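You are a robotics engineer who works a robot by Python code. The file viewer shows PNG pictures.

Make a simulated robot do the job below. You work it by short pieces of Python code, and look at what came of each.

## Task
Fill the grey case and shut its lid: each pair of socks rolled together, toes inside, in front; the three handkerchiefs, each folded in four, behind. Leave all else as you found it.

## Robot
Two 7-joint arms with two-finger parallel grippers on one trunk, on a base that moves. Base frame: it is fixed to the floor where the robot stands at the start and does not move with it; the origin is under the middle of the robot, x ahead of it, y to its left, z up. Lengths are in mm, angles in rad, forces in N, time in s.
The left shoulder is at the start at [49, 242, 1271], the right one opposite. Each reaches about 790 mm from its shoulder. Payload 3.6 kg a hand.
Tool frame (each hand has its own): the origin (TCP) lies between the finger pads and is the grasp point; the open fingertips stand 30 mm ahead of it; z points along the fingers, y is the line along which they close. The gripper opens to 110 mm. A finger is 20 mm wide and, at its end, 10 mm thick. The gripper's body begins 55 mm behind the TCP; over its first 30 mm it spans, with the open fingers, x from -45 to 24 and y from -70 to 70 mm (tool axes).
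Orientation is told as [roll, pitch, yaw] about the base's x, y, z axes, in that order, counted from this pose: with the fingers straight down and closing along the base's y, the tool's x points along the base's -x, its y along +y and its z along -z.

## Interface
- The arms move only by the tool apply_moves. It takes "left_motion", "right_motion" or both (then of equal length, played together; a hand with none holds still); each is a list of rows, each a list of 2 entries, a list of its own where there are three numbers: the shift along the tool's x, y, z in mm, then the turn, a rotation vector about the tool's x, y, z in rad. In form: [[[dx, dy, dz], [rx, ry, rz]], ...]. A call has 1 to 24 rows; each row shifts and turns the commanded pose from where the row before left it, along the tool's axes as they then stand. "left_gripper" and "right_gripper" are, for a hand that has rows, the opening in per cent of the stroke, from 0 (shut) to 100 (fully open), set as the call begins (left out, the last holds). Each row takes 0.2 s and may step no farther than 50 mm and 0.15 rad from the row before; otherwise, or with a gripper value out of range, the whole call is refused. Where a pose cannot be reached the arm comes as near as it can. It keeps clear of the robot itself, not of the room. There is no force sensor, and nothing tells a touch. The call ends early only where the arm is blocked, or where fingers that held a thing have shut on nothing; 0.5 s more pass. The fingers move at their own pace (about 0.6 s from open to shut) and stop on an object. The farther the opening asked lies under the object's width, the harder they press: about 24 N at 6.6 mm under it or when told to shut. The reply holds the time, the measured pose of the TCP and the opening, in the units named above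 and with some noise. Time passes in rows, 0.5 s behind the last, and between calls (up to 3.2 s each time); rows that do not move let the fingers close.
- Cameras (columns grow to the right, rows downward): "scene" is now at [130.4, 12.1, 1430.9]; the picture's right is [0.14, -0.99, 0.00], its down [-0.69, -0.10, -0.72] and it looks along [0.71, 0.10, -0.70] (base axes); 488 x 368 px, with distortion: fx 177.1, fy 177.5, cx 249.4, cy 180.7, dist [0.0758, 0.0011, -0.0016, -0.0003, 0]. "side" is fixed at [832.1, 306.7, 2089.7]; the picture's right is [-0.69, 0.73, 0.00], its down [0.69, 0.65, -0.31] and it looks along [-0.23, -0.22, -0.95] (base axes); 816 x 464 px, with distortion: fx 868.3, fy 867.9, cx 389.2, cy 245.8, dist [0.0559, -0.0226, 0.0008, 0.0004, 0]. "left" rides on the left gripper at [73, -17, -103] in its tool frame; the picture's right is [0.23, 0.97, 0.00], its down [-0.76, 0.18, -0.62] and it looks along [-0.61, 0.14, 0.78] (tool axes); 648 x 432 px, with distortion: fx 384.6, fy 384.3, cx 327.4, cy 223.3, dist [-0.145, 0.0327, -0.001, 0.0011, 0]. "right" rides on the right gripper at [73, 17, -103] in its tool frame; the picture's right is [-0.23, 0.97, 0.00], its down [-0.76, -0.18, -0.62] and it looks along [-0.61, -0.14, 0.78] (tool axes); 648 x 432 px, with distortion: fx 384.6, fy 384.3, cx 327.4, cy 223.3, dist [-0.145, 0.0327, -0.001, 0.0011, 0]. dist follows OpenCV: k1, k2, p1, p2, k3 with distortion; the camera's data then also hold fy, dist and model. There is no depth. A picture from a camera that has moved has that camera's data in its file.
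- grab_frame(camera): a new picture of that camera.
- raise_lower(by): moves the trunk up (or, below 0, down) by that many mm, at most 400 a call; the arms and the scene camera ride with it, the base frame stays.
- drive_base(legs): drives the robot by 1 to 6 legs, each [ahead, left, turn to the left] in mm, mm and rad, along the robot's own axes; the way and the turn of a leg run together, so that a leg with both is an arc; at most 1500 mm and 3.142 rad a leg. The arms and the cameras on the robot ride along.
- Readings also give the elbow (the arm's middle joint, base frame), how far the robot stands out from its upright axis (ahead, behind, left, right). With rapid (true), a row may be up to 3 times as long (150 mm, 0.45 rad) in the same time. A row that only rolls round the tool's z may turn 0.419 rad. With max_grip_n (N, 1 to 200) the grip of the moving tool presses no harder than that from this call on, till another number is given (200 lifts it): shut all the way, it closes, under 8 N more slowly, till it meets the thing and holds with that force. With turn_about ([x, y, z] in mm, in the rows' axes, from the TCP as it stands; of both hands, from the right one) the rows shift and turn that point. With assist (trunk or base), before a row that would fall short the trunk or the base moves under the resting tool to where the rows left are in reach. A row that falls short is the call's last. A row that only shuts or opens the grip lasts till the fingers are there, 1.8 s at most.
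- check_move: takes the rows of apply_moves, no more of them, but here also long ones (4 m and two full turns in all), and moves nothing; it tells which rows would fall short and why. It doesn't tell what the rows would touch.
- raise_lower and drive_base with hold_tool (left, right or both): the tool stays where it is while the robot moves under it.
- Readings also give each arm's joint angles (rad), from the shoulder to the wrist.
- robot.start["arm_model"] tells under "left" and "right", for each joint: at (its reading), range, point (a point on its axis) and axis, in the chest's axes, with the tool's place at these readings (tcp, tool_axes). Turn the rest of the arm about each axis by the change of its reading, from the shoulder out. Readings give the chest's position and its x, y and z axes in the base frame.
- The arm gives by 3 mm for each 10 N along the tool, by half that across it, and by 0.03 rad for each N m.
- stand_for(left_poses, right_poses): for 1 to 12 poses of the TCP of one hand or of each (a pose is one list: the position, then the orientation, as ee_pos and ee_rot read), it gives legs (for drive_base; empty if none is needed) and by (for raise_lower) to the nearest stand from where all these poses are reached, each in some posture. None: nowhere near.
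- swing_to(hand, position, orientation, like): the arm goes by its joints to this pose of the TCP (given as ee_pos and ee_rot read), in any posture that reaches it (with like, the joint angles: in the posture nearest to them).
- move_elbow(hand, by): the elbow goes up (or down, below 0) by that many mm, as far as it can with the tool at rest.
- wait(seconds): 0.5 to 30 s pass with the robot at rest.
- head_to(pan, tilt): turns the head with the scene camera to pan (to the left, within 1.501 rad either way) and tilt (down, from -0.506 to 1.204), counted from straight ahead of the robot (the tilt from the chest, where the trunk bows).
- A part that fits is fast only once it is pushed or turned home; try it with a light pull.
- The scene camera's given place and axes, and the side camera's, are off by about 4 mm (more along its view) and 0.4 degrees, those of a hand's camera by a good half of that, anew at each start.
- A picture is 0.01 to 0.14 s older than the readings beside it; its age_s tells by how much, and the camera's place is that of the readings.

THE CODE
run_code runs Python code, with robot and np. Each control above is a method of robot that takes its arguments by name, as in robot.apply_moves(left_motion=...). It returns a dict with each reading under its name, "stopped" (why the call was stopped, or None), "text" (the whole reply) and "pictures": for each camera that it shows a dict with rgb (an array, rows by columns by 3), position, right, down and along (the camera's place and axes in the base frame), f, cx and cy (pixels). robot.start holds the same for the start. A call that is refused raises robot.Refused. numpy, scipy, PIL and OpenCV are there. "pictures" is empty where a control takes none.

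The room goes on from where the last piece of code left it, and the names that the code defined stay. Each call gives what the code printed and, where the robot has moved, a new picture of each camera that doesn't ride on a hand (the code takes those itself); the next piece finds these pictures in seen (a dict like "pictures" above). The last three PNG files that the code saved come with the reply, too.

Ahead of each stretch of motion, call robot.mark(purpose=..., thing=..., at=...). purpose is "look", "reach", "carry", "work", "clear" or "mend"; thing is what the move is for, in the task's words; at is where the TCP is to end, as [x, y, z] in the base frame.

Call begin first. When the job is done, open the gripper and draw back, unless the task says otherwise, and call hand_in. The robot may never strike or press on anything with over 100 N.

Request:
begin()

```text
The code runs in /workdir/runs/start0.
time_s: 0.0
left_ee_pos: [421.7, 357.3, 1120.2]
left_ee_rot: [-0.002, -0.01, 0.0]
left_opening: 110.0
left_joint angles: [-0.576, 2.152, 0.513, 1.932, 2.339, -1.429, 1.035]
left_elbow: [180.8, 494.9, 1401.0]
right_ee_pos: [407.3, -52.4, 1148.4]
right_ee_rot: [-0.003, 0.007, 0.007]
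right_opening: 110.0
right_joint angles: [1.871, 0.391, -1.609, 1.836, -1.97, 1.902, -2.321]
right_elbow: [342.0, -333.9, 1336.0]
trunk travel left (down, up): [-386.0, 377.0]
robot x, y, heading: [-1.2, 1.2, 0.005]
stands out: [480.0, 270.0, 570.0, 390.0]
chest position: [29.9, 0.2, 1272.8]
chest axes: [[0.9967, 0.0, -0.0818], [0.0, 1.0, -0.0001], [0.0818, 0.0001, 0.9967]]
head pan, tilt: [0.145, 0.771]
at 0 s; pictures: scene, side
```

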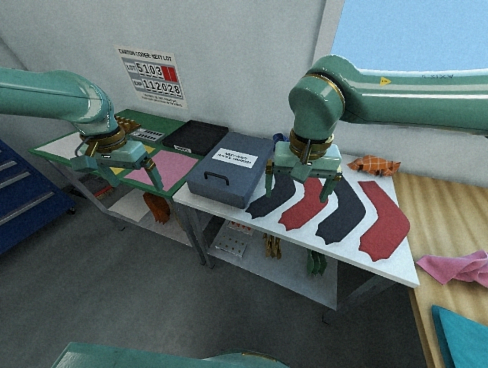

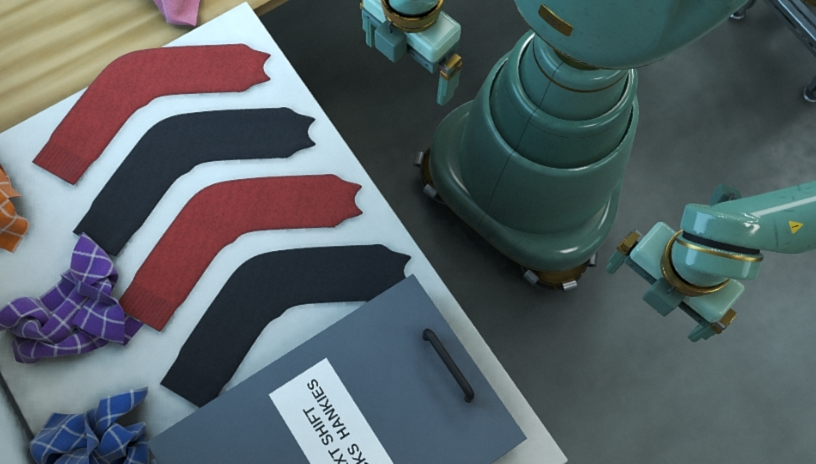

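```python
import numpy as np, cv2, json
from PIL import Image
print(robot.start.keys())
for k,v in robot.start.items():
    if k not in ('pictures',): print(k, v)
for k,p in robot.start['pictures'].items():
    print(k, {a:(b if a!='rgb' else b.shape) for a,b in p.items()})
def save(name, rgb, s=1, crop=None):
    a = rgb
    if crop is not None:
        x0,y0,x1,y1 = crop
        a = a[y0:y1, x0:x1]
    im = Image.fromarray(np.ascontiguousarray(a))
    if s!=1: im = im.resize((int(im.width*s), int(im.height*s)), Image.LANCZOS)
    im.save(name)
P0 = robot.start['pictures']
save('scene0.png', P0['scene']['rgb'], 3)
save('side0.png', P0['side']['rgb'], 2)
print([m for m in dir(robot) if not m.startswith('_')])
```

```text
dict_keys(['stopped', 'text', 'time_s', 'left_ee_pos', 'left_ee_rot', 'left_opening', 'left_joint angles', 'left_elbow', 'right_ee_pos', 'right_ee_rot', 'right_opening', 'right_joint angles', 'right_elbow', 'trunk travel left (down, up)', 'robot x, y, heading', 'stands out', 'chest position', 'chest axes', 'head pan, tilt', 'pictures', 'arm_model'])
stopped None
text time_s: 0.0
left_ee_pos: [421.7, 357.3, 1120.2]
left_ee_rot: [-0.002, -0.01, 0.0]
left_opening: 110.0
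left_joint angles: [-0.576, 2.152, 0.513, 1.932, 2.339, -1.429, 1.035]
left_elbow: [180.8, 494.9, 1401.0]
right_ee_pos: [407.3, -52.4, 1148.4]
right_ee_rot: [-0.003, 0.007, 0.007]
right_opening: 110.0
right_joint angles: [1.871, 0.391, -1.609, 1.836, -1.97, 1.902, -2.321]
right_elbow: [342.0, -333.9, 1336.0]
trunk travel left (down, up): [-386.0, 377.0]
robot x, y, heading: [-1.2, 1.2, 0.005]
stands out: [480.0, 270.0, 570.0, 390.0]
chest position: [29.9, 0.2, 1272.8]
chest axes: [[0.9967, 0.0, -0.0818], [0.0, 1.0, -0.0001], [0.0818, 0.0001, 0.9967]]
head pan, tilt: [0.145, 0.771]
time_s 0.0
left_ee_pos [421.7, 357.3, 1120.2]
left_ee_rot [-0.002, -0.01, 0.0]
left_opening 110.0
left_joint angles [-0.576, 2.152, 0.513, 1.932, 2.339, -1.429, 1.035]
left_elbow [180.8, 494.9, 1401.0]
right_ee_pos [407.3, -52.4, 1148.4]
right_ee_rot [-0.003, 0.007, 0.007]
right_opening 110.0
right_joint angles [1.871, 0.391, -1.609, 1.836, -1.97, 1.902, -2.321]
right_elbow [342.0, -333.9, 1336.0]
trunk travel left (down, up) [-386.0, 377.0]
robot x, y, heading [-1.2, 1.2, 0.005]
stands out [480.0, 270.0, 570.0, 390.0]
chest position [29.9, 0.2, 1272.8]
chest axes [[0.9967, 0.0, -0.0818], [0.0, 1.0, -0.0001], [0.0818, 0.0001, 0.9967]]
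head pan, tilt [0.145, 0.771]
arm_model {'left': {'at': [-0.57544, 2.15129, 0.51243, 1.93121, 2.33874, -1.42942, 1.03411], 'range': [[-1.15192, 2.96706], [-0.40143, 2.56563], [-2.56563, 2.56563], [0.03491, 2.51327], [-2.86234, 2.86234], [-2.86234, 2.86234], [-3.00197, 3.00197]], 'point': [[19.4, 173.5, 0.2], [19.4, 241.5, 0.3], [47.3, 319.8, 43.3], [140.2, 494.6, 140.1], [230.8, 464.3, 125.2], [385.1, 357.2, 69.6], [390.2, 357.2, 14.8]], 'axis': [[0.0, -1.0, -0.0001], [0.8392, 0.0001, -0.5438], [-0.2982, -0.8362, -0.4603], [0.0152, 0.4781, -0.8782], [-0.7879, 0.5465, 0.2838], [-0.7867, -0.4425, 0.4304], [-0.0918, 0.0014, 0.9958]], 'slides': [False, False, False, False, False, False, False], 'tcp': [402.6, 357.0, -119.6], 'tool_axes': [[-0.9958, -0.0007, -0.0918], [-0.0005, 1.0, -0.0015], [0.0918, -0.0014, -0.9958]]}, 'right': {'at': [1.87169, 0.39148, -1.60972, 1.83539, -1.96978, 1.90328, -2.32094], 'range': [[-1.15192, 2.96706], [-0.40143, 2.56563], [-2.56563, 2.56563], [0.03491, 2.51327], [-2.86234, 2.86234], [-2.86234, 2.86234], [-3.00197, 3.00197]], 'point': [[19.4, -173.8, 0.2], [19.4, -241.9, 0.2], [102.0, -277.6, 25.9], [305.8, -334.0, 88.0], [345.6, -246.3, 96.4], [371.4, -52.2, 96.8], [375.6, -52.3, 41.9]], 'axis': [[0.0, -1.0, -0.0001], [0.2968, 0.0001, -0.955], [0.8827, -0.3815, 0.2743], [-0.2823, 0.0359, 0.9586], [0.1317, 0.9913, 0.0017], [-0.5974, 0.5848, -0.5488], [0.0759, -0.0029, -0.9971]], 'slides': [False, False, False, False, False, False, False], 'tcp': [385.8, -52.7, -92.7], 'tool_axes': [[-0.9971, -0.0064, -0.0759], [-0.0062, 1.0, -0.0033], [0.0759, -0.0029, -0.9971]]}}
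scene {'position': array([ 130.4,   12.1, 1430.9]), 'right': array([ 1.441e-01, -9.896e-01,  1.000e-04]), 'down': array([-0.6903, -0.1006, -0.7165]), 'along': array([ 0.709 ,  0.1032, -0.6976]), 'f': 177.1, 'cx': 249.4, 'cy': 180.7, 'fy': 177.5, 'dist': array([ 0.0758,  0.0011, -0.0016, -0.0003,  0.    ]), 'model': 'radial', 'age_s': 0.036, 'rgb': (368, 488, 3)}
right {'position': array([ 334.2,  -34.8, 1253.3]), 'right': array([ 0.2227,  0.9749, -0.0045]), 'down': array([ 0.7658, -0.1722,  0.6196]), 'along': array([ 0.6032, -0.1415, -0.7849]), 'f': 384.6, 'cx': 327.4, 'cy': 223.3, 'fy': 384.3, 'dist': array([-0.145 ,  0.0327, -0.001 ,  0.0011,  0.    ]), 'model': 'radial', 'age_s': 0.023, 'rgb': (432, 648, 3)}
left {'position': array([ 347.4,  339.7, 1221.6]), 'right': array([-0.2259,  0.9741, -0.0042]), 'down': array([0.7553, 0.1779, 0.6308]), 'along': array([ 0.6152,  0.1394, -0.7759]), 'f': 384.6, 'cx': 327.4, 'cy': 223.3, 'fy': 384.3, 'dist': array([-0.145 ,  0.0327, -0.001 ,  0.0011,  0.    ]), 'model': 'radial', 'age_s': 0.041, 'rgb': (432, 648, 3)}
side {'position': array([ 832.1,  306.7, 2089.7]), 'right': array([-0.6856,  0.7279,  0.    ]), 'down': array([ 0.691 ,  0.6509, -0.3145]), 'along': array([-0.2289, -0.2156, -0.9493]), 'f': 868.3, 'cx': 389.2, 'cy': 245.8, 'fy': 867.9, 'dist': array([ 0.0559, -0.0226,  0.0008,  0.0004,  0.    ]), 'model': 'radial', 'age_s': 0.031, 'rgb': (464, 816, 3)}
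['Refused', 'start']
at 0 s; pictures: scene0.png, side0.png
```

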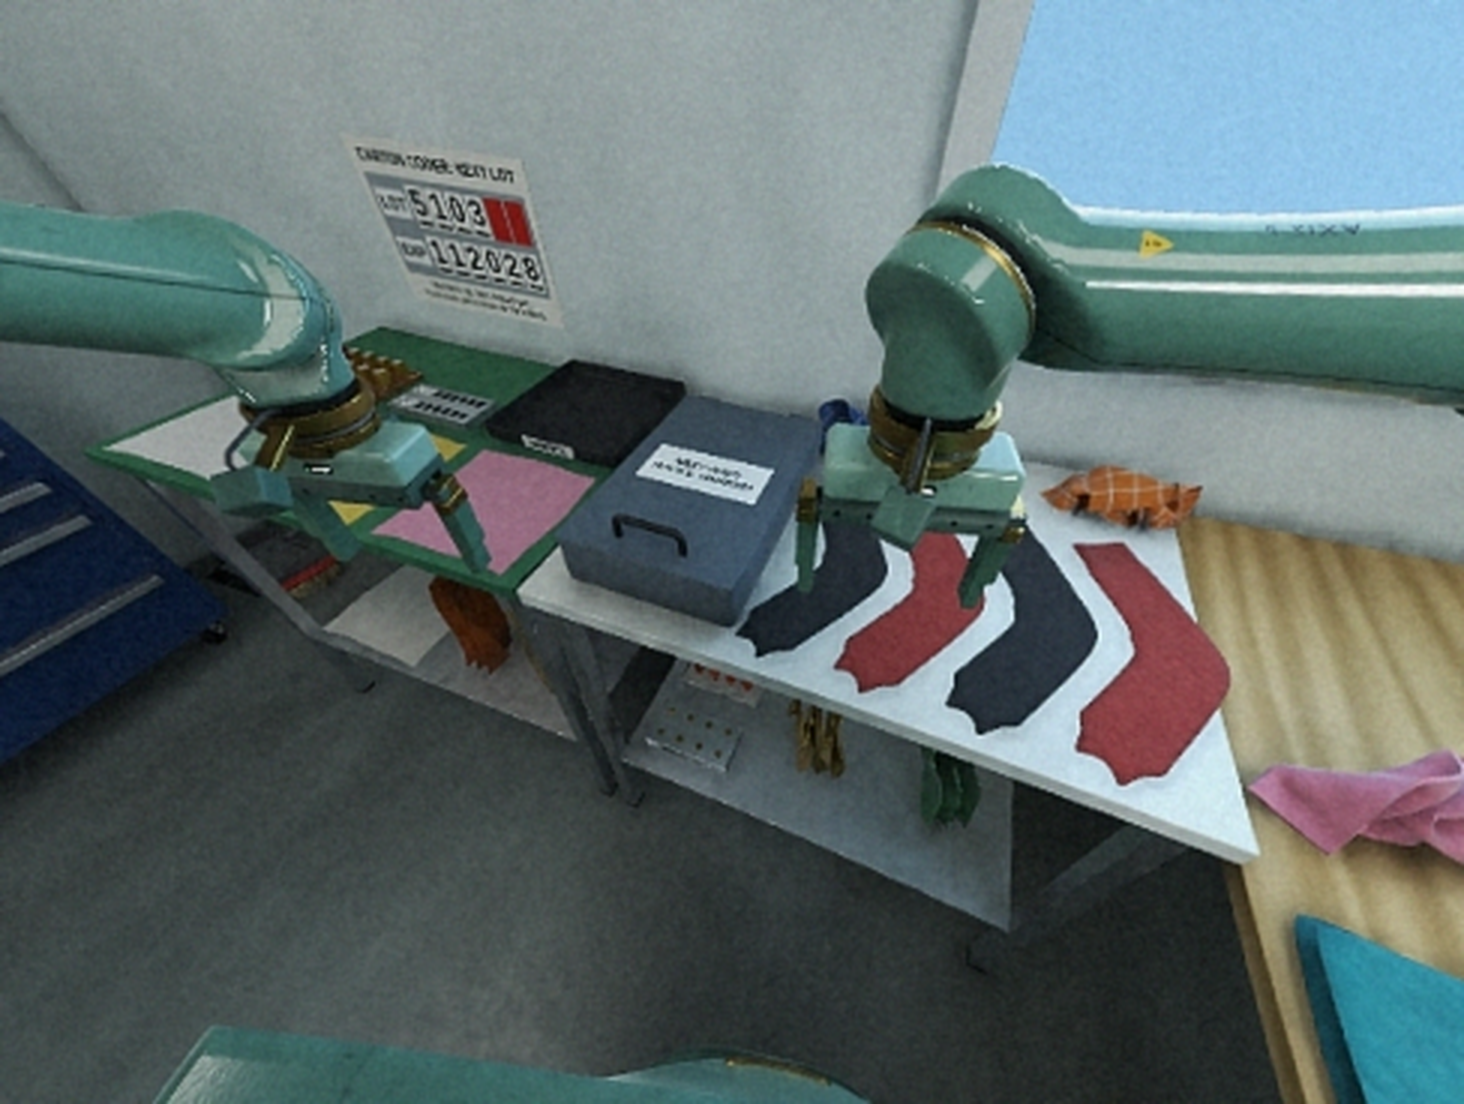

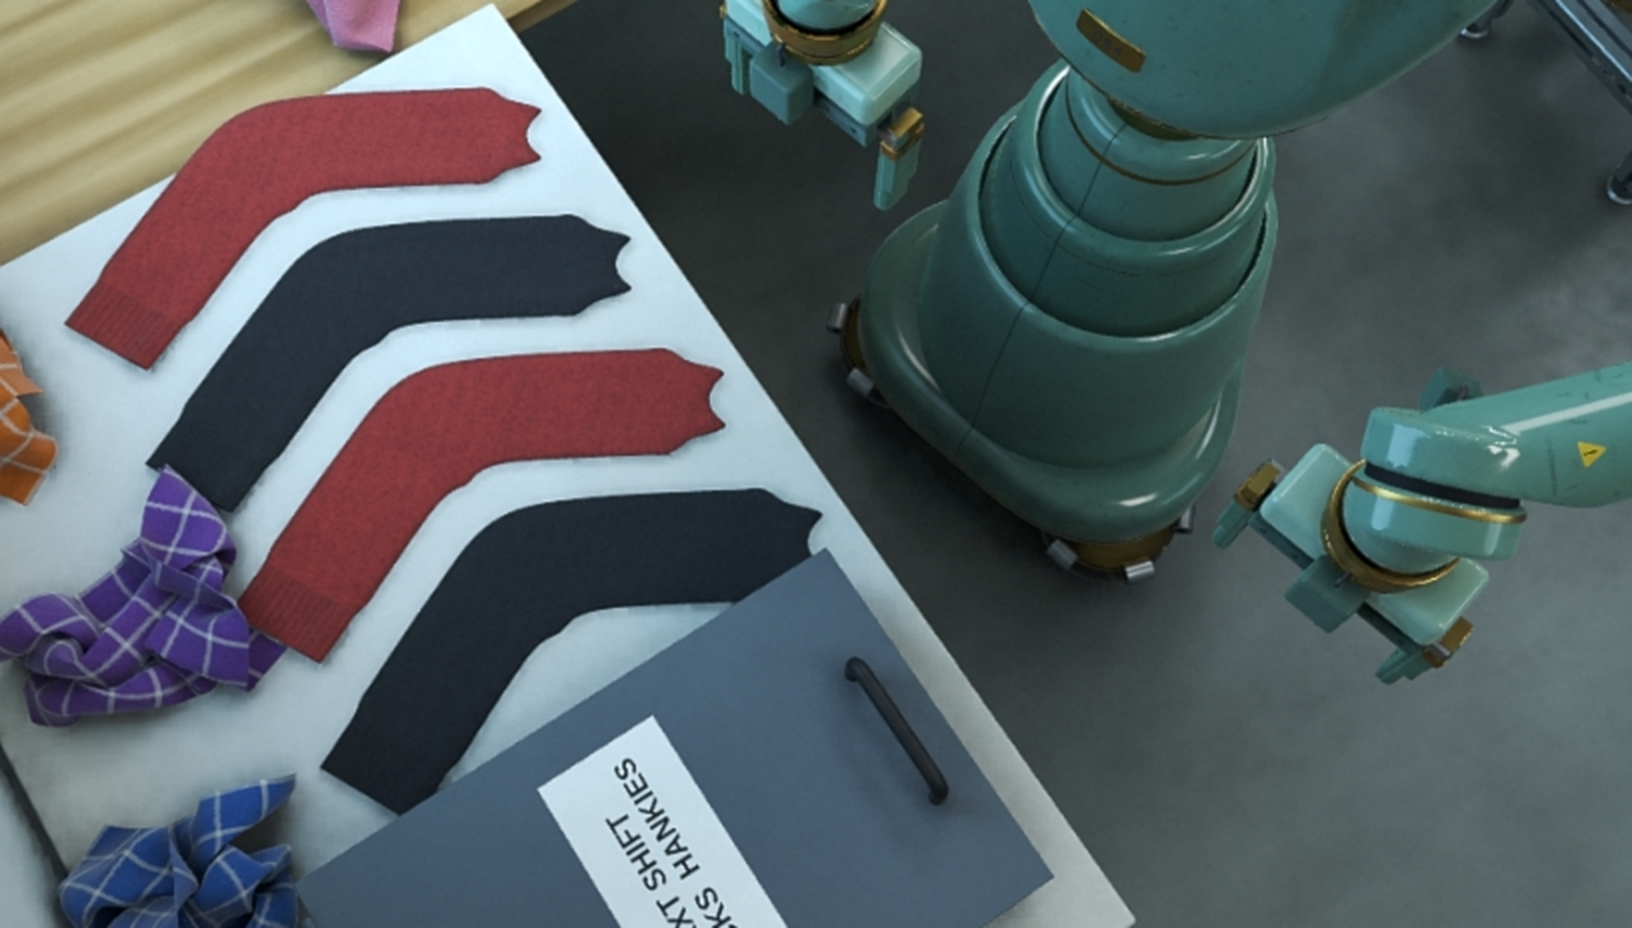

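```python
save('l0.png', P0['left']['rgb'], 2)
save('r0.png', P0['right']['rgb'], 2)
```

```text
at 0 s; pictures: l0.png, r0.png
```

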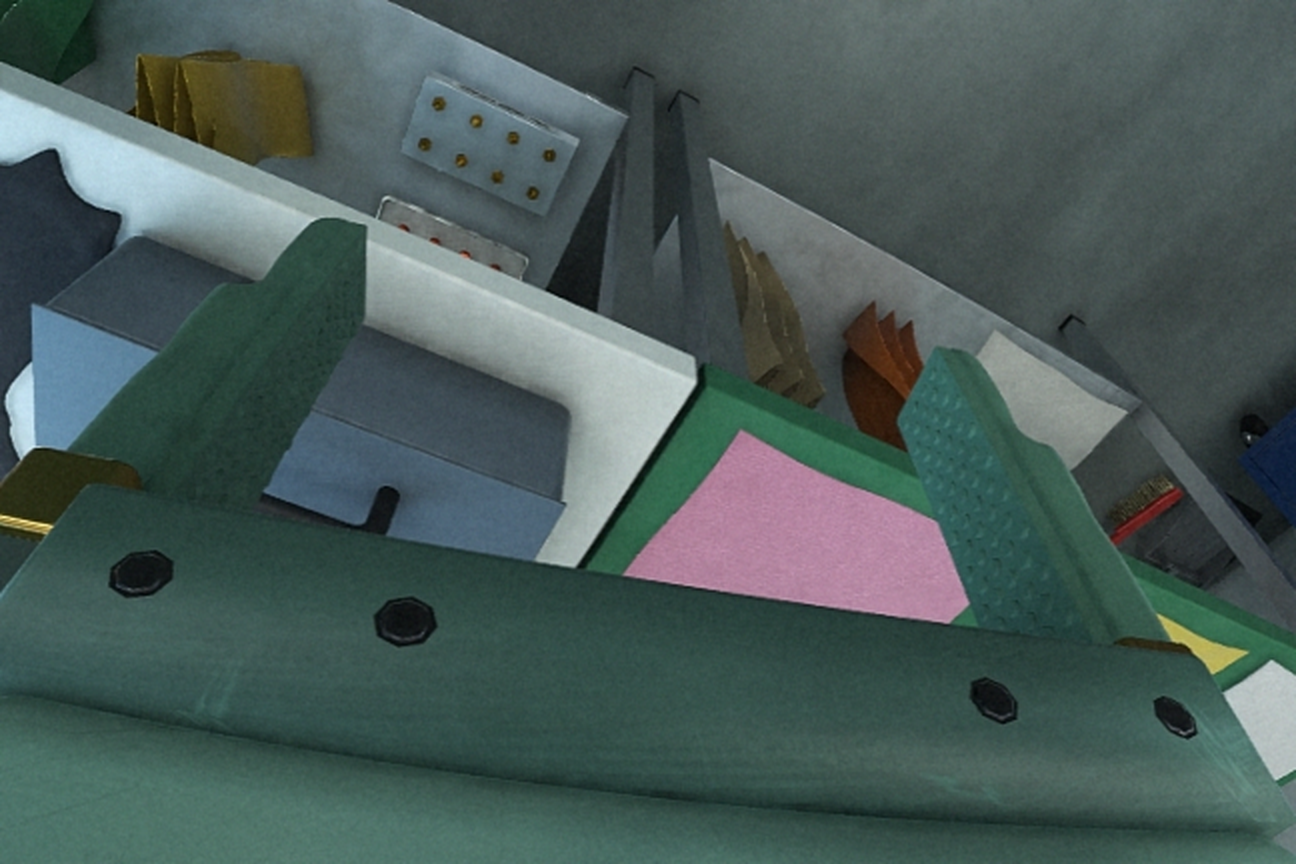

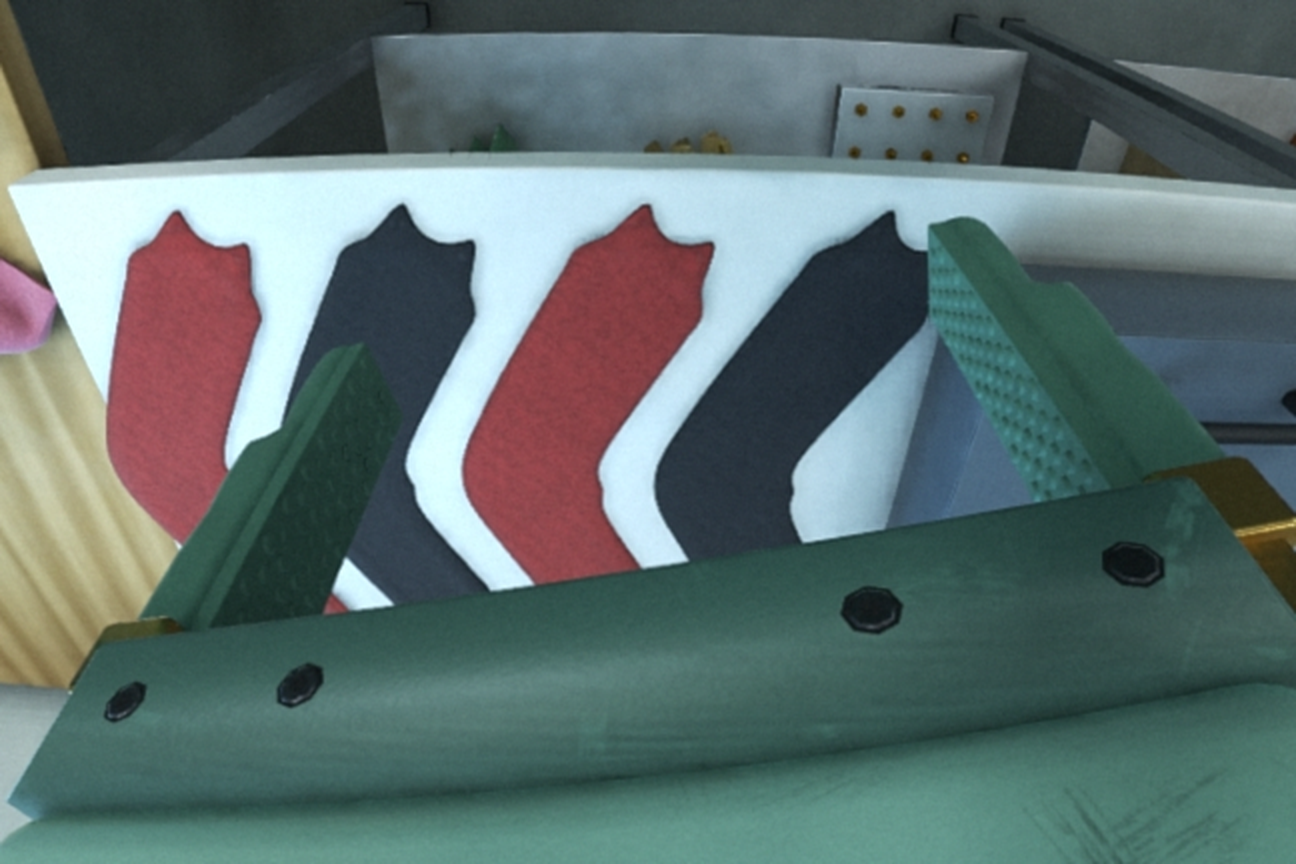

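```python
def camK(p):
    return np.array([[p['f'],0,p['cx']],[0,p.get('fy',p['f']),p['cy']],[0,0,1.]]), np.array(p['dist'],float)
def camR(p):
    R = np.array([p['right'],p['down'],p['along']],float)
    U,S,Vt = np.linalg.svd(R); return U@Vt
def ray(p,u,v):
    K,d = camK(p)
    n = cv2.undistortPointsIter(np.array([[[u,v]]],float),K,d,None,None,(cv2.TERM_CRITERIA_COUNT|cv2.TERM_CRITERIA_EPS,100,1e-9))[0,0]
    r = camR(p).T@np.array([n[0],n[1],1.])
    return np.array(p['position'],float), r/np.linalg.norm(r)
def onz(p,u,v,z):
    o,r = ray(p,u,v); return o+r*(z-o[2])/r[2]
def proj(p,X):
    X=np.atleast_2d(np.array(X,float))
    K,d = camK(p)
    c = (X-np.array(p['position']))@camR(p).T
    x=c[:,0]/c[:,2]; y=c[:,1]/c[:,2]; r2=x*x+y*y
    k=1+d[0]*r2+d[1]*r2*r2+d[4]*r2**3
    xd=x*k+2*d[2]*x*y+d[3]*(r2+2*x*x); yd=y*k+d[2]*(r2+2*y*y)+2*d[3]*x*y
    out=np.stack([K[0,0]*xd+K[0,2],K[1,1]*yd+K[1,2]],1)
    out[c[:,2]<=0]=-1e4
    return out
def tri(obs):
    A=np.zeros((3,3));b=np.zeros(3);rs=[]
    for p,u,v in obs:
        o,r=ray(p,u,v);M=np.eye(3)-np.outer(r,r);A+=M;b+=M@o;rs.append((o,M))
    X=np.linalg.solve(A,b)
    return X.round(1),[round(float(np.linalg.norm(M@(X-o))),1) for o,M in rs]
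S=P0['side'];C=P0['scene'];Rr=P0['right'];L=P0['left']
print('table corner FR', tri([(S,493/2,4/2),(C,1259/3,853/3),(Rr,8/2,186/2)]))
print('table corner FL', tri([(S,1135/2,922/2),(C,519/3,591/3),(L,696/2,378/2)]))
print('red tip1', tri([(S,541/2,109/2),(C,1122/3,785/3),(Rr,178/2,210/2)]))
print('red tip2', tri([(S,541/2,158/2),(C,1076/3,748/3),(Rr,246/2,244/2)]))
print('blk tip1', tri([(S,630/2,238/2),(C,980/3,735/3),(Rr,403/2,204/2)]))
print('red2 tip1', tri([(S,724/2,372/2),(C,861/3,692/3),(Rr,648/2,204/2)]))
print('blk2 tip1', tri([(S,822/2,514/2),(C,757/3,657/3),(Rr,892/2,210/2),(L,54/2,149/2)]))
print('lid FR', tri([(S,826/2,548/2),(C,733/3,592/3),(L,32/2,304/2)]))
print('lid FL', tri([(S,1053/2,877/2),(C,556/3,535/3),(L,565/2,504/2)]))
print('lid BR', tri([(S,296/2,882/2),(C,820/3,418/3)]))
print('red cuff', tri([(S,66/2,323/2),(C,1123/3,543/3)]),tri([(S,149/2,369/2),(C,1075/3,545/3)]))
```

```text
table corner FR (array([ 379.5, -442.6,  839.5]), [2.7, 3.8, 6.0])
table corner FL (array([591.4, 419.4, 834.7]), [2.4, 4.3, 4.4])
red tip1 (array([ 422.6, -342.9,  839.9]), [1.6, 2.9, 4.1])
red tip2 (array([ 454.1, -309.6,  841.9]), [2.1, 4.3, 5.6])
blk tip1 (array([ 455.2, -209.5,  837.9]), [1.1, 2.4, 3.3])
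red2 tip1 (array([487.5, -75.2, 839.5]), [0.9, 2.5, 3.2])
blk2 tip1 (array([519.4,  57.4, 843.3]), [3.3, 0.7, 4.6, 4.6])
lid FR (array([557.9,  92.9, 928.1]), [2.8, 5.0, 5.3])
lid FL (array([623.7, 353.8, 926.7]), [2.5, 5.1, 4.9])
lid BR (array([961.3,   2.9, 934.7]), [3.3, 3.3])
red cuff (array([ 809.8, -471.5,  841.9]), [1.6, 1.6]) (array([ 791. , -396.7,  844.9]), [0.5, 0.5])
at 0 s; pictures: none, as the robot has not moved
```

```python
ZT=838.
TH=-0.2410
TO=np.array([379.5,-442.6])
EU=np.array([np.cos(TH),np.sin(TH)]);EV=np.array([-np.sin(TH),np.cos(TH)])
def T2B(u,v,z=None):
    xy=TO+u*EU+v*EV
    return np.array([xy[0],xy[1],ZT if z is None else z])
def B2T(X):
    d=np.array(X[:2])-TO
    return np.array([d@EU,d@EV,X[2]]).round(1) if len(X)>2 else np.array([d@EU,d@EV]).round(1)
def ortho(p,name=None,z=None,ur=(-50,700),vr=(-100,950),s=1.3,grid=50,marks=None):
    z=ZT if z is None else z
    W=int((vr[1]-vr[0])*s);H=int((ur[1]-ur[0])*s)
    vv=vr[1]-(np.arange(W)+.5)/s; uu=ur[1]-(np.arange(H)+.5)/s
    V,U=np.meshgrid(vv,uu)
    X=np.stack([TO[0]+U*EU[0]+V*EV[0],TO[1]+U*EU[1]+V*EV[1],np.full_like(U,z)],-1).reshape(-1,3)
    q=proj(p,X)
    c=(X-np.array(p['position']))@camR(p).T
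    q[np.hypot(c[:,0],c[:,1])>2.0*np.abs(c[:,2]) if p['f']<200 else np.hypot(c[:,0],c[:,1])>1.3*np.abs(c[:,2])]=-1e4
    q=q.reshape(H,W,2).astype(np.float32)
    im=cv2.remap(p['rgb'],q[...,0],q[...,1],cv2.INTER_CUBIC)
    raw=im.copy()
    if grid:
        ov=im.copy()
        for u in range(int(np.ceil(ur[0]/grid))*grid,int(ur[1])+1,grid):
            y=int((ur[1]-u)*s);cv2.line(ov,(0,y),(W,y),(255,255,0),1)
        for v in range(int(np.ceil(vr[0]/grid))*grid,int(vr[1])+1,grid):
            x=int((vr[1]-v)*s);cv2.line(ov,(x,0),(x,H),(255,255,0),1)
        im=cv2.addWeighted(ov,.3,im,.7,0)
        for u in range(int(np.ceil(ur[0]/grid))*grid,int(ur[1])+1,grid):
            y=int((ur[1]-u)*s);cv2.putText(im,str(u),(2,y-2),0,.42,(255,120,0),1)
        for v in range(int(np.ceil(vr[0]/grid))*grid,int(vr[1])+1,grid):
            x=int((vr[1]-v)*s);cv2.putText(im,str(v),(x+2,12),0,.42,(255,120,0),1)
    for m in (marks or []):
        cv2.drawMarker(im,(int((vr[1]-m[1])*s),int((ur[1]-m[0])*s)),(0,255,0),cv2.MARKER_CROSS,12,1)
    if name: Image.fromarray(im).save(name)
    return raw
ortho(S,'o_side.png');ortho(C,'o_scene.png',ur=(-300,700),vr=(-400,1400),s=0.85,grid=100)
for n,X in dict(lidFR=[557.9,92.9,928],lidFL=[623.7,353.8,927],lidBR=[961.3,2.9,934.7],rob=[0,0,0]).items(): print(n,B2T(X))
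print(B2T(tri([(S,852/2,668/2),(C,683/3,553/3)])[0]),B2T(tri([(S,938/2,795/2),(C,617/3,535/3)])[0]))
save('c.png',C['rgb'],6,(170,110,420,300))
```

```text
lidFR [ 45.4 562.6 928. ]
lidFL [ 47.1 831.7 927. ]
lidBR [458.7 571.5 934.7]
rob [-474.2  339.2    0. ]
[ 77.4 647.5 928. ] [ 76.8 749.3 924.9]
at 0 s; pictures: o_side.png, o_scene.png, c.png
```

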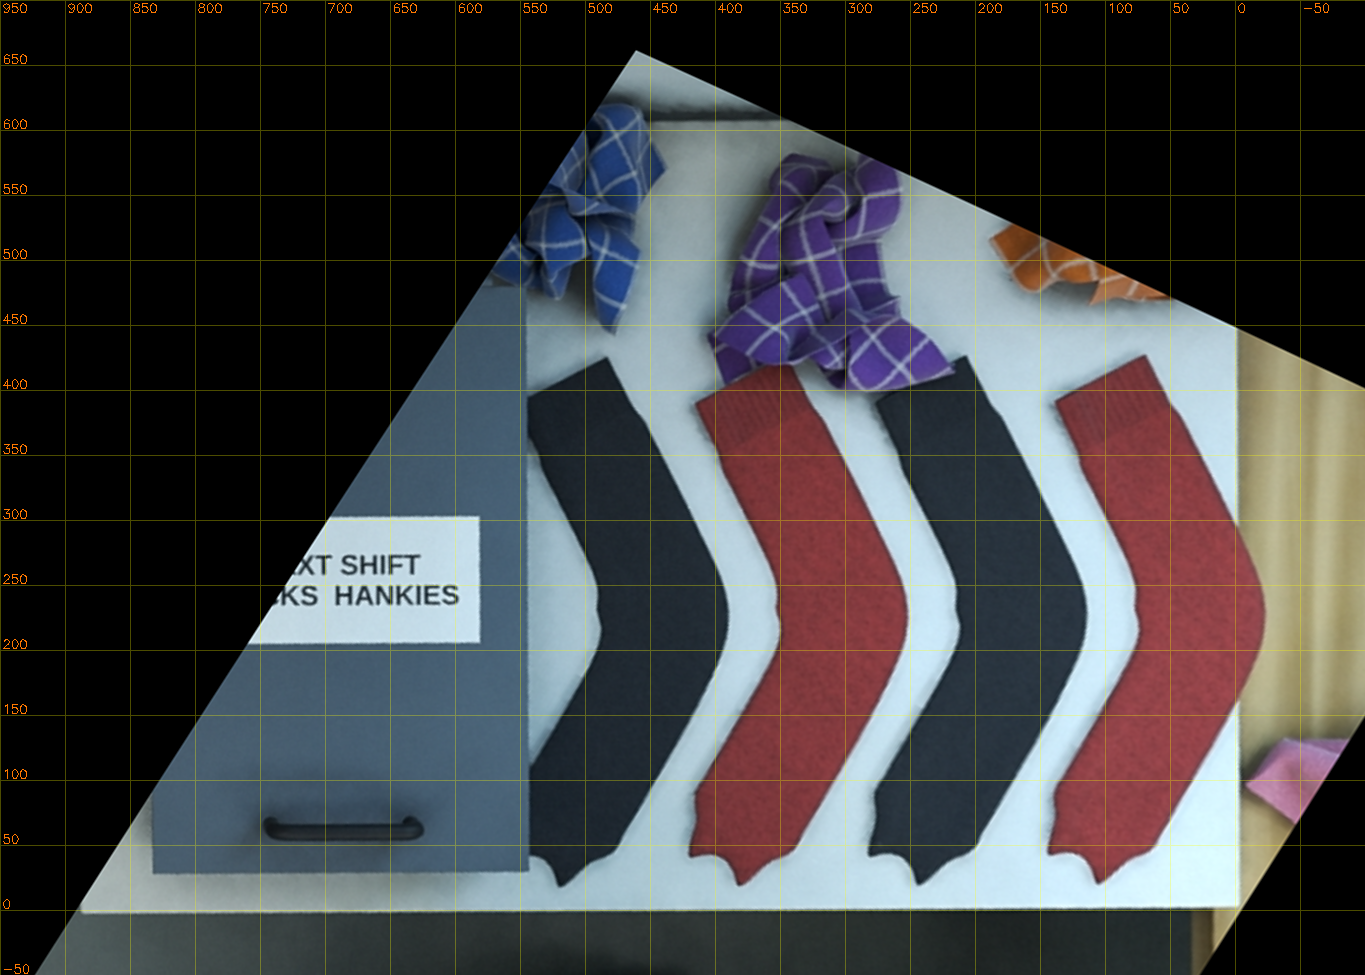

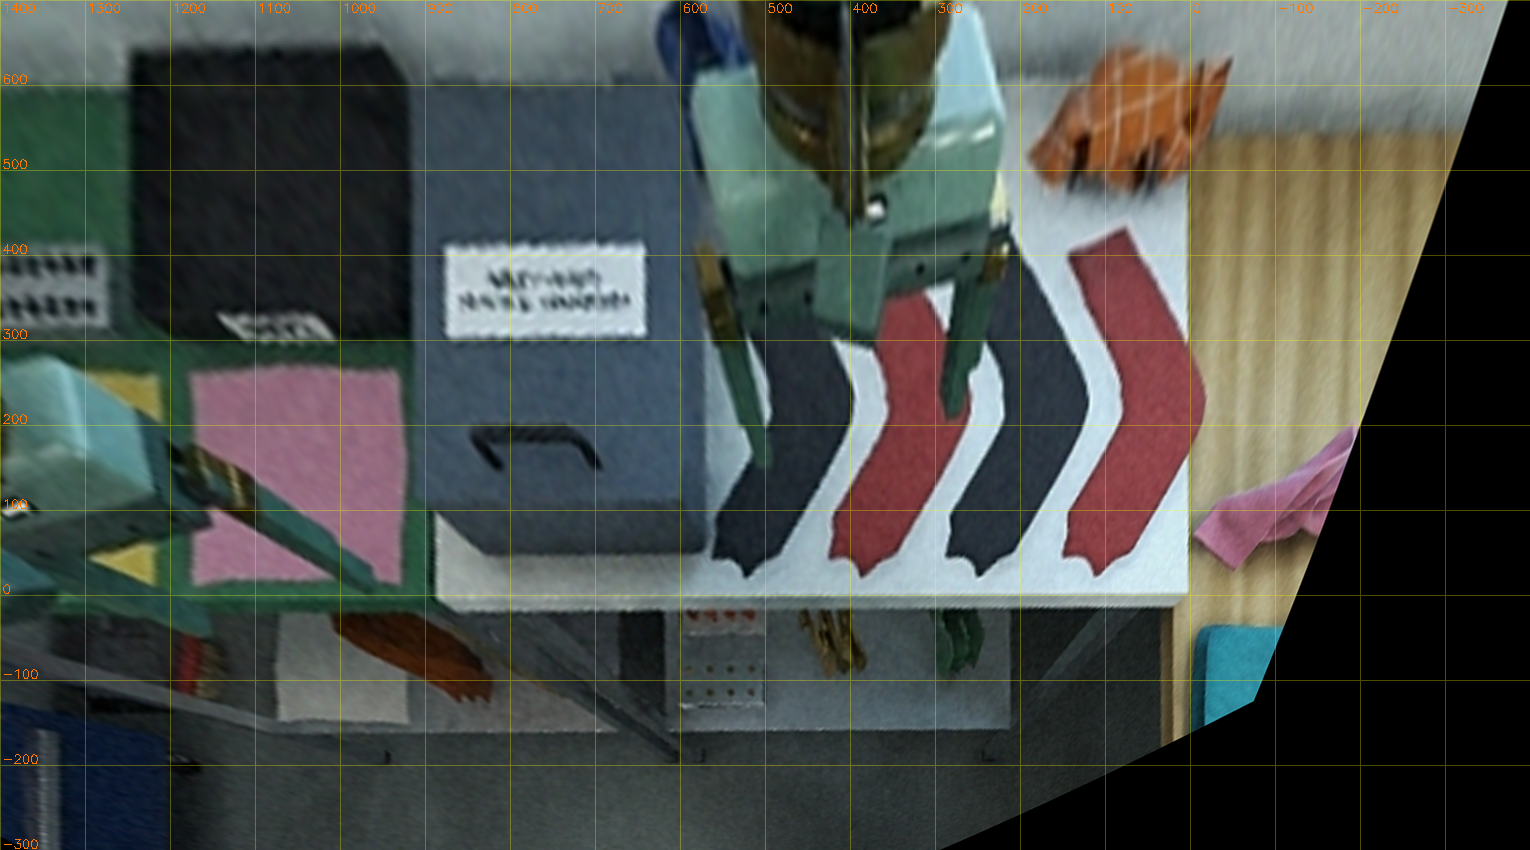

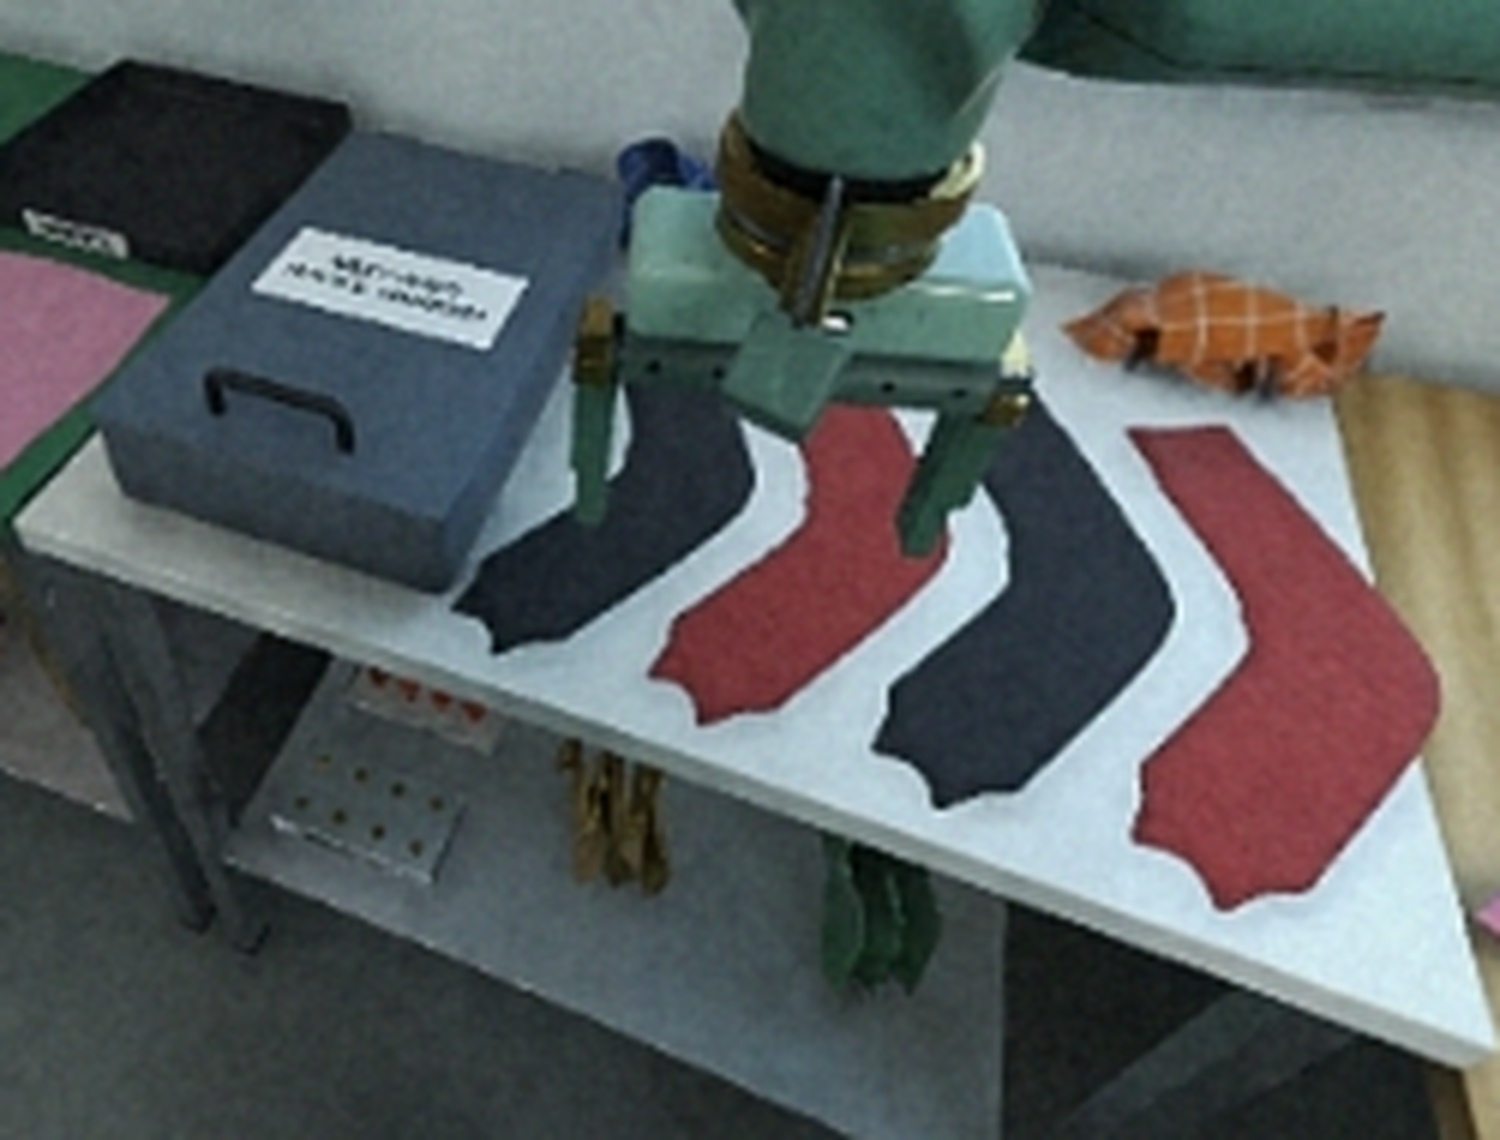

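```python
from scipy.spatial.transform import Rotation as Rot
R0=np.array([[-1,0,0],[0,1,0],[0,0,-1.]])
def rpy2R(rpy): return Rot.from_euler('xyz',rpy).as_matrix()@R0
def R2rpy(R): return Rot.from_matrix(R@R0.T).as_euler('xyz')
RT=Rot.from_euler('z',TH).as_matrix()
# shelf corners
print('shelf FR',B2T(tri([(C,1008/3,928/3),(Rr,372/2,38/2)])[0]))
print('shelf FL',B2T(tri([(C,622/3,762/3),(Rr,1027/2,52/2),(L,628/2,117/2)])[0]))
print('foot FL',B2T(tri([(C,635/3,805/3),(Rr,965/2,15/2),(L,640/2,70/2)])[0]))
print('foot FR',B2T(tri([(C,975/3,968/3),(Rr,420/2,4/2)])[0]))
for px in [(828,325),(860,392),(1060,565),(1140,580),(1192,520)]:
    print('wheel',onz(S,px[0]/2,px[1]/2,50).round())
for px in [(880,400),(960,470),(1040,535),(1100,545),(865,300)]:
    print('skirt',onz(S,px[0]/2,px[1]/2,150).round())
print('handle',B2T(tri([(S,852/2,662/2),(C,170+340/6,110+405/6)])[0]),B2T(tri([(S,936/2,790/2),(C,170+217/6,110+378/6)])[0]))
print('pink',B2T(tri([(S,390/2,52/2),(C,1248/3,787/3),(Rr,55/2,296/2)])[0]))
print('lid BL', B2T(onz(C,170+363/6,110+130/6,928)), B2T(onz(C,170+622/6,110+180/6,928)))
def pose(u,v,z,pitch=0,yaw=0,roll=0):
    R=RT@Rot.from_euler('xyz',[roll,pitch,yaw]).as_matrix()@R0
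    return list(map(float,T2B(u,v,z)))+list(map(float,R2rpy(R)))
for lp,rp in [([pose(77,697,960)],None),([pose(77,697,960),pose(540,697,1300,-1.5)],None),([pose(400,500,868)],[pose(400,100,868)]),([pose(500,500,868)],[pose(500,100,868)]),([pose(500,500,868,-0.6)],[pose(500,100,868,-0.6)])]:
    kw={}
    if lp: kw['left_poses']=lp
    if rp: kw['right_poses']=rp
    r=robot.stand_for(**kw); print(r['text'] if isinstance(r,dict) else r)
```

```text
shelf FR [  2.5  73.6 358.3]
shelf FL [ 21.6 834.9 266.9]
foot FL [ 18. 842.  16.]
foot FR [ 5.1 49.3 71. ]
wheel [ 134. -264.   50.]
wheel [ 173. -172.   50.]
wheel [174. 158.  50.]
wheel [122. 240.  50.]
wheel [ 19. 238.  50.]
skirt [ 197. -125.  150.]
skirt [198.   4. 150.]
skirt [194. 125. 150.]
skirt [156. 183. 150.]
skirt [ 112. -226.  150.]
handle [ 80.3 649.8 961.9] [ 81.3 746.5 951.1]
pink [ 89.9 -28.4 808.1]
lid BL [453.4 823.  928. ] [461.2 573.2 928. ]
legs: [[75.0, 0.0, 0.0]]
by: -100.0
legs: [[225.0, 0.0, 0.0], [0.0, 0.0, -0.524]]
by: 0.0
legs: [[150.0, -150.0, 0.0], [0.0, 0.0, -0.262]]
by: -300.0
legs: None
by: None
legs: [[150.0, -150.0, 0.0], [0.0, 0.0, -0.262]]
by: -300.0
at 0 s; pictures: scene, side
```

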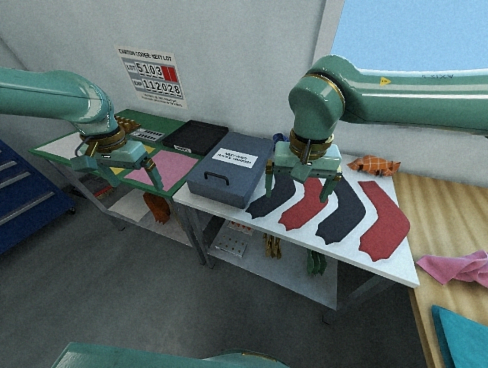

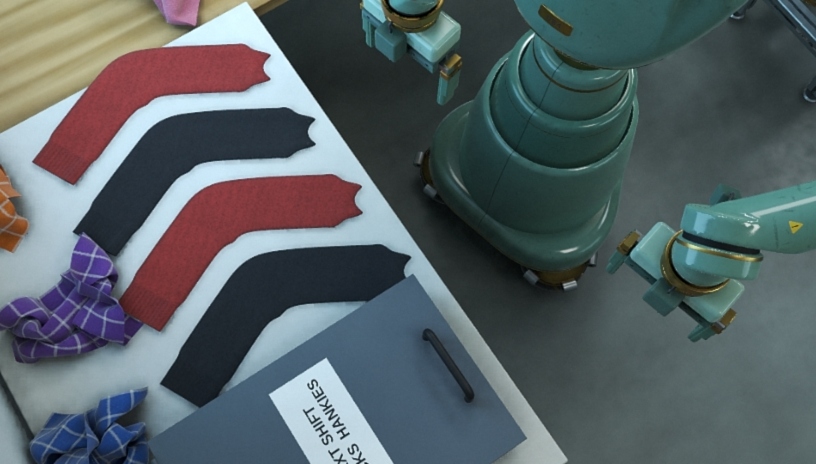

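```python
AM=robot.start['arm_model']
def fk_chest(h,q,full=False):
    m=AM[h];R=np.eye(3);t=np.zeros(3);pts=[];axs=[]
    for i in range(7):
        a=np.array(m['axis'][i]);a=a/np.linalg.norm(a);p=np.array(m['point'][i])
        pts.append(R@p+t);axs.append(R@a)
        Ri=Rot.from_rotvec(a*(q[i]-m['at'][i])).as_matrix()
        t=R@(p-Ri@p)+t;R=R@Ri
    Rt=np.array(m['tool_axes']).T
    U,_,Vt=np.linalg.svd(Rt);Rt=U@Vt
    if full: return R@np.array(m['tcp'])+t,R@Rt,np.array(pts),np.array(axs)
    return R@np.array(m['tcp'])+t,R@Rt
def chest_of(r):
    A=np.array(r['chest axes']).T;U,_,Vt=np.linalg.svd(A)
    return np.array(r['chest position']),U@Vt
def ik(h,ch,p,R,q0,iters=60,center=0.02):
    cp,cR=ch;pt=cR.T@(p-cp);Rt=cR.T@R;q=np.array(q0,float);rg=np.array(AM[h]['range'])
    mid=rg.mean(1);half=(rg[:,1]-rg[:,0])/2
    for it in range(iters):
        x,Rx,pts,axs=fk_chest(h,q,True)
        e=np.r_[(pt-x)/300,Rot.from_matrix(Rt@Rx.T).as_rotvec()]
        J=np.vstack([np.cross(axs,x-pts).T/300,axs.T])
        Ji=J.T@np.linalg.inv(J@J.T+1e-3*np.eye(6))
        g=-((q-mid)/half)**5*center*(it<iters-10)*5
        dq=Ji@e+(np.eye(7)-Ji@J)@g
        n=np.abs(dq).max()
        if n>.25:dq*=.25/n
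        q=np.clip(q+dq,rg[:,0]+.02,rg[:,1]-.02)
        if n<1e-4:break
    x,Rx,pts,axs=fk_chest(h,q,True)
    return q,np.linalg.norm(pt-x),np.linalg.norm(Rot.from_matrix(Rt@Rx.T).as_rotvec()),(cR@pts.T).T+cp
ch=chest_of(robot.start)
for h in('left','right'):
    x,Rx,pts,axs=fk_chest(h,robot.start[h+'_joint angles'],True);print(ch[0]+ch[1]@x,R2rpy(ch[1]@Rx))
    x,Rx,pts,axs=fk_chest(h,np.zeros(7),True);print(pts.round(),axs.round(2),x.round(),Rx.round(2))
for by in [(-0.0,),]:
    for u in (380,420,450,480):
        r=robot.stand_for(left_poses=[pose(u,600,868)],right_poses=[pose(u,200,868)]);print(u,r['text'].replace('\n',' '))
```

```text
[ 421.2396389   356.71333795 1120.56151631] [-0.00172509 -0.00962018  0.00048872]
[[  19.  174.    0.]
 [  19.  242.    0.]
 [  19.  241.  -93.]
 [  49.  241. -312.]
 [  19.  242. -404.]
 [  20.  241. -600.]
 [  20.  242. -655.]] [[ 0.   -1.   -0.  ]
 [ 1.    0.    0.  ]
 [-0.   -0.    1.  ]
 [ 0.   -1.   -0.  ]
 [-0.   -0.    1.  ]
 [-0.   -0.87  0.5 ]
 [-0.   -0.    1.  ]] [  20.  242. -790.] [[-1. -0.  0.]
 [-0.  1.  0.]
 [-0.  0. -1.]]
[ 406.66968998  -52.059427   1148.77623181] [-0.00171237  0.00538519  0.00833617]
[[  19. -174.    0.]
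 [  19. -242.    0.]
 [  19. -242.  -93.]
 [  49. -242. -312.]
 [  20. -242. -404.]
 [  20. -242. -600.]
 [  20. -242. -655.]] [[ 0.   -1.   -0.  ]
 [-1.    0.   -0.  ]
 [ 0.    0.   -1.  ]
 [ 0.   -1.   -0.  ]
 [ 0.    0.   -1.  ]
 [ 0.   -0.87 -0.5 ]
 [ 0.    0.   -1.  ]] [  20. -242. -790.] [[-1. -0.  0.]
 [-0.  1.  0.]
 [-0.  0. -1.]]
380 legs: [[225.0, 0.0, 0.0], [0.0, 0.0, -0.262]] by: -200.0
420 legs: [[225.0, 0.0, 0.0], [0.0, 0.0, -0.262]] by: -200.0
450 legs: None by: None
480 legs: None by: None
at 0 s; pictures: scene, side
```

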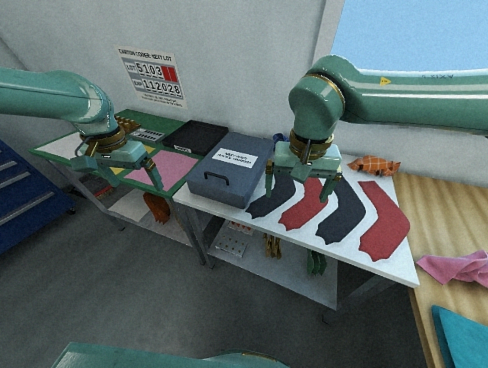

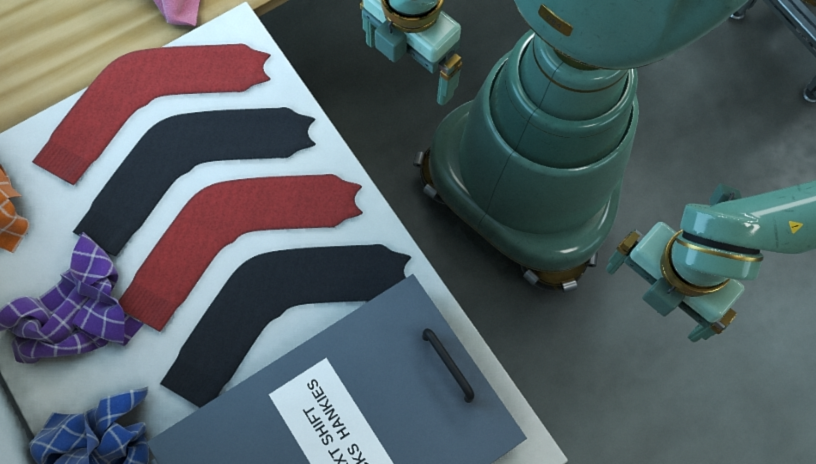

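```python
LAST={'r':robot.start}
def show(r):
    s=''
    for h in('left','right'):
        if h+'_ee_pos' in r:
            R=RT.T@rpy2R(r[h+'_ee_rot'])
            s+=f"{h[0]}: T{B2T(r[h+'_ee_pos'])} z{R[:,2].round(2)} y{R[:,1].round(2)} open {r[h+'_opening']} q{np.round(r[h+'_joint angles'],2)} elb{B2T(r[h+'_elbow'])}\n"
    print(f"t={r.get('time_s')} stopped={r.get('stopped')}\n"+s,end='')
robot.mark(purpose='reach',thing='lid of the grey case',at=[float(x) for x in T2B(80,698,965)])
r=robot.drive_base(legs=[[225.5,34,-0.246]]);print(r['text']);
r=robot.raise_lower(by=-180,hold_tool='both');print(r['text']);show(r);LAST['r']=r
```

```text
time_s: 3.5
left_ee_pos: [724.8, 250.0, 1119.7]
left_ee_rot: [-0.002, -0.009, -0.244]
left_opening: 110.0
left_joint angles: [-0.576, 2.152, 0.513, 1.93, 2.339, -1.429, 1.033]
left_elbow: [524.0, 441.8, 1400.9]
right_ee_pos: [610.8, -143.9, 1148.5]
right_ee_rot: [-0.004, 0.007, -0.239]
right_opening: 110.0
right_joint angles: [1.871, 0.391, -1.609, 1.834, -1.969, 1.904, -2.321]
right_elbow: [477.9, -401.0, 1336.2]
trunk travel left (down, up): [-386.0, 377.0]
robot x, y, heading: [227.9, 5.8, -0.247]
stands out: [480.0, 310.0, 570.0, 390.0]
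chest position: [257.6, -0.9, 1272.8]
chest axes: [[0.9667, -0.2423, -0.0821], [0.2431, 0.97, -0.0003], [0.0798, -0.0197, 0.9966]]
head pan, tilt: [0.145, 0.771]
time_s: 6.4
left_ee_pos: [723.9, 250.2, 1120.7]
left_ee_rot: [0.0, -0.014, -0.243]
left_opening: 110.0
left_joint angles: [-0.005, 2.183, 0.482, 1.916, 2.786, -1.866, 1.152]
left_elbow: [503.1, 441.2, 1300.1]
left hand out of reach, approached as far as the arm can: row 1
right_ee_pos: [610.0, -143.9, 1149.6]
right_ee_rot: [-0.004, 0.005, -0.241]
right_opening: 110.0
right_joint angles: [2.295, 0.372, -1.449, 1.765, -1.806, 2.204, -2.449]
right_elbow: [492.9, -398.8, 1270.9]
trunk travel left (down, up): [-235.0, 528.0]
robot x, y, heading: [227.8, 5.8, -0.247]
stands out: [480.0, 310.0, 560.0, 390.0]
chest position: [301.7, -12.3, 1123.7]
chest axes: [[0.9484, -0.2376, -0.2101], [0.243, 0.97, -0.0001], [0.2038, -0.0509, 0.9777]]
head pan, tilt: [0.145, 0.771]
t=6.4 stopped=None
l: T[ 169.1  755.  1120.7] z[ 0.01 -0.   -1.  ] y[0. 1. 0.] open 110.0 q[-0.    2.18  0.48  1.92  2.79 -1.87  1.15] elb[ -90.9  887.8 1300.1]
r: T[ 152.5  345.1 1149.6] z[-0. -0. -1.] y[-0.  1. -0.] open 110.0 q[ 2.3   0.37 -1.45  1.76 -1.81  2.2  -2.45] elb[  99.7   69.6 1270.9]
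at 6 s; pictures: scene, side
```

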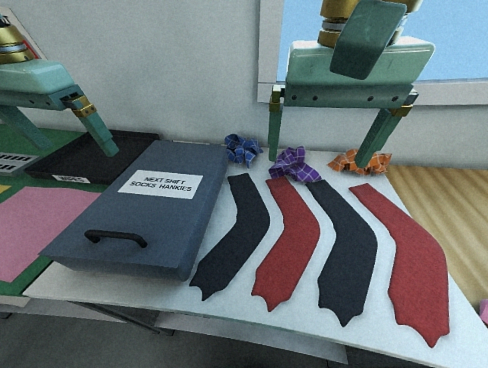

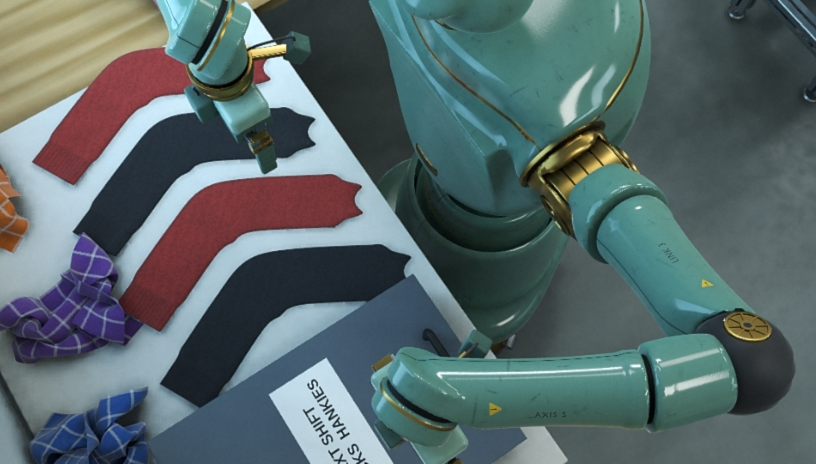

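```python
def grab(c):
    r=robot.grab_frame(camera=c);return r['pictures'][c]
def grabavg(c,n=4):
    ps=[grab(c) for i in range(n)];p=dict(ps[0])
    p['rgb']=np.mean([q['rgb'] for q in ps],0).round().astype(np.uint8)
    for k in('position','right','down','along'):p[k]=np.mean([q[k] for q in ps],0)
    return p
C1=grabavg('scene');L1=grabavg('left',2);R1=grabavg('right',2)
save('c.png',C1['rgb'],4,(20,110,420,360));save('l.png',L1['rgb'],2);save('r.png',R1['rgb'],2)
print(C1['position'],B2T(C1['position']))
```

```text
[ 415.   -28.4 1278.4] [ -64.4  410.7 1278.4]
at 6 s; pictures: c.png, l.png, r.png
```

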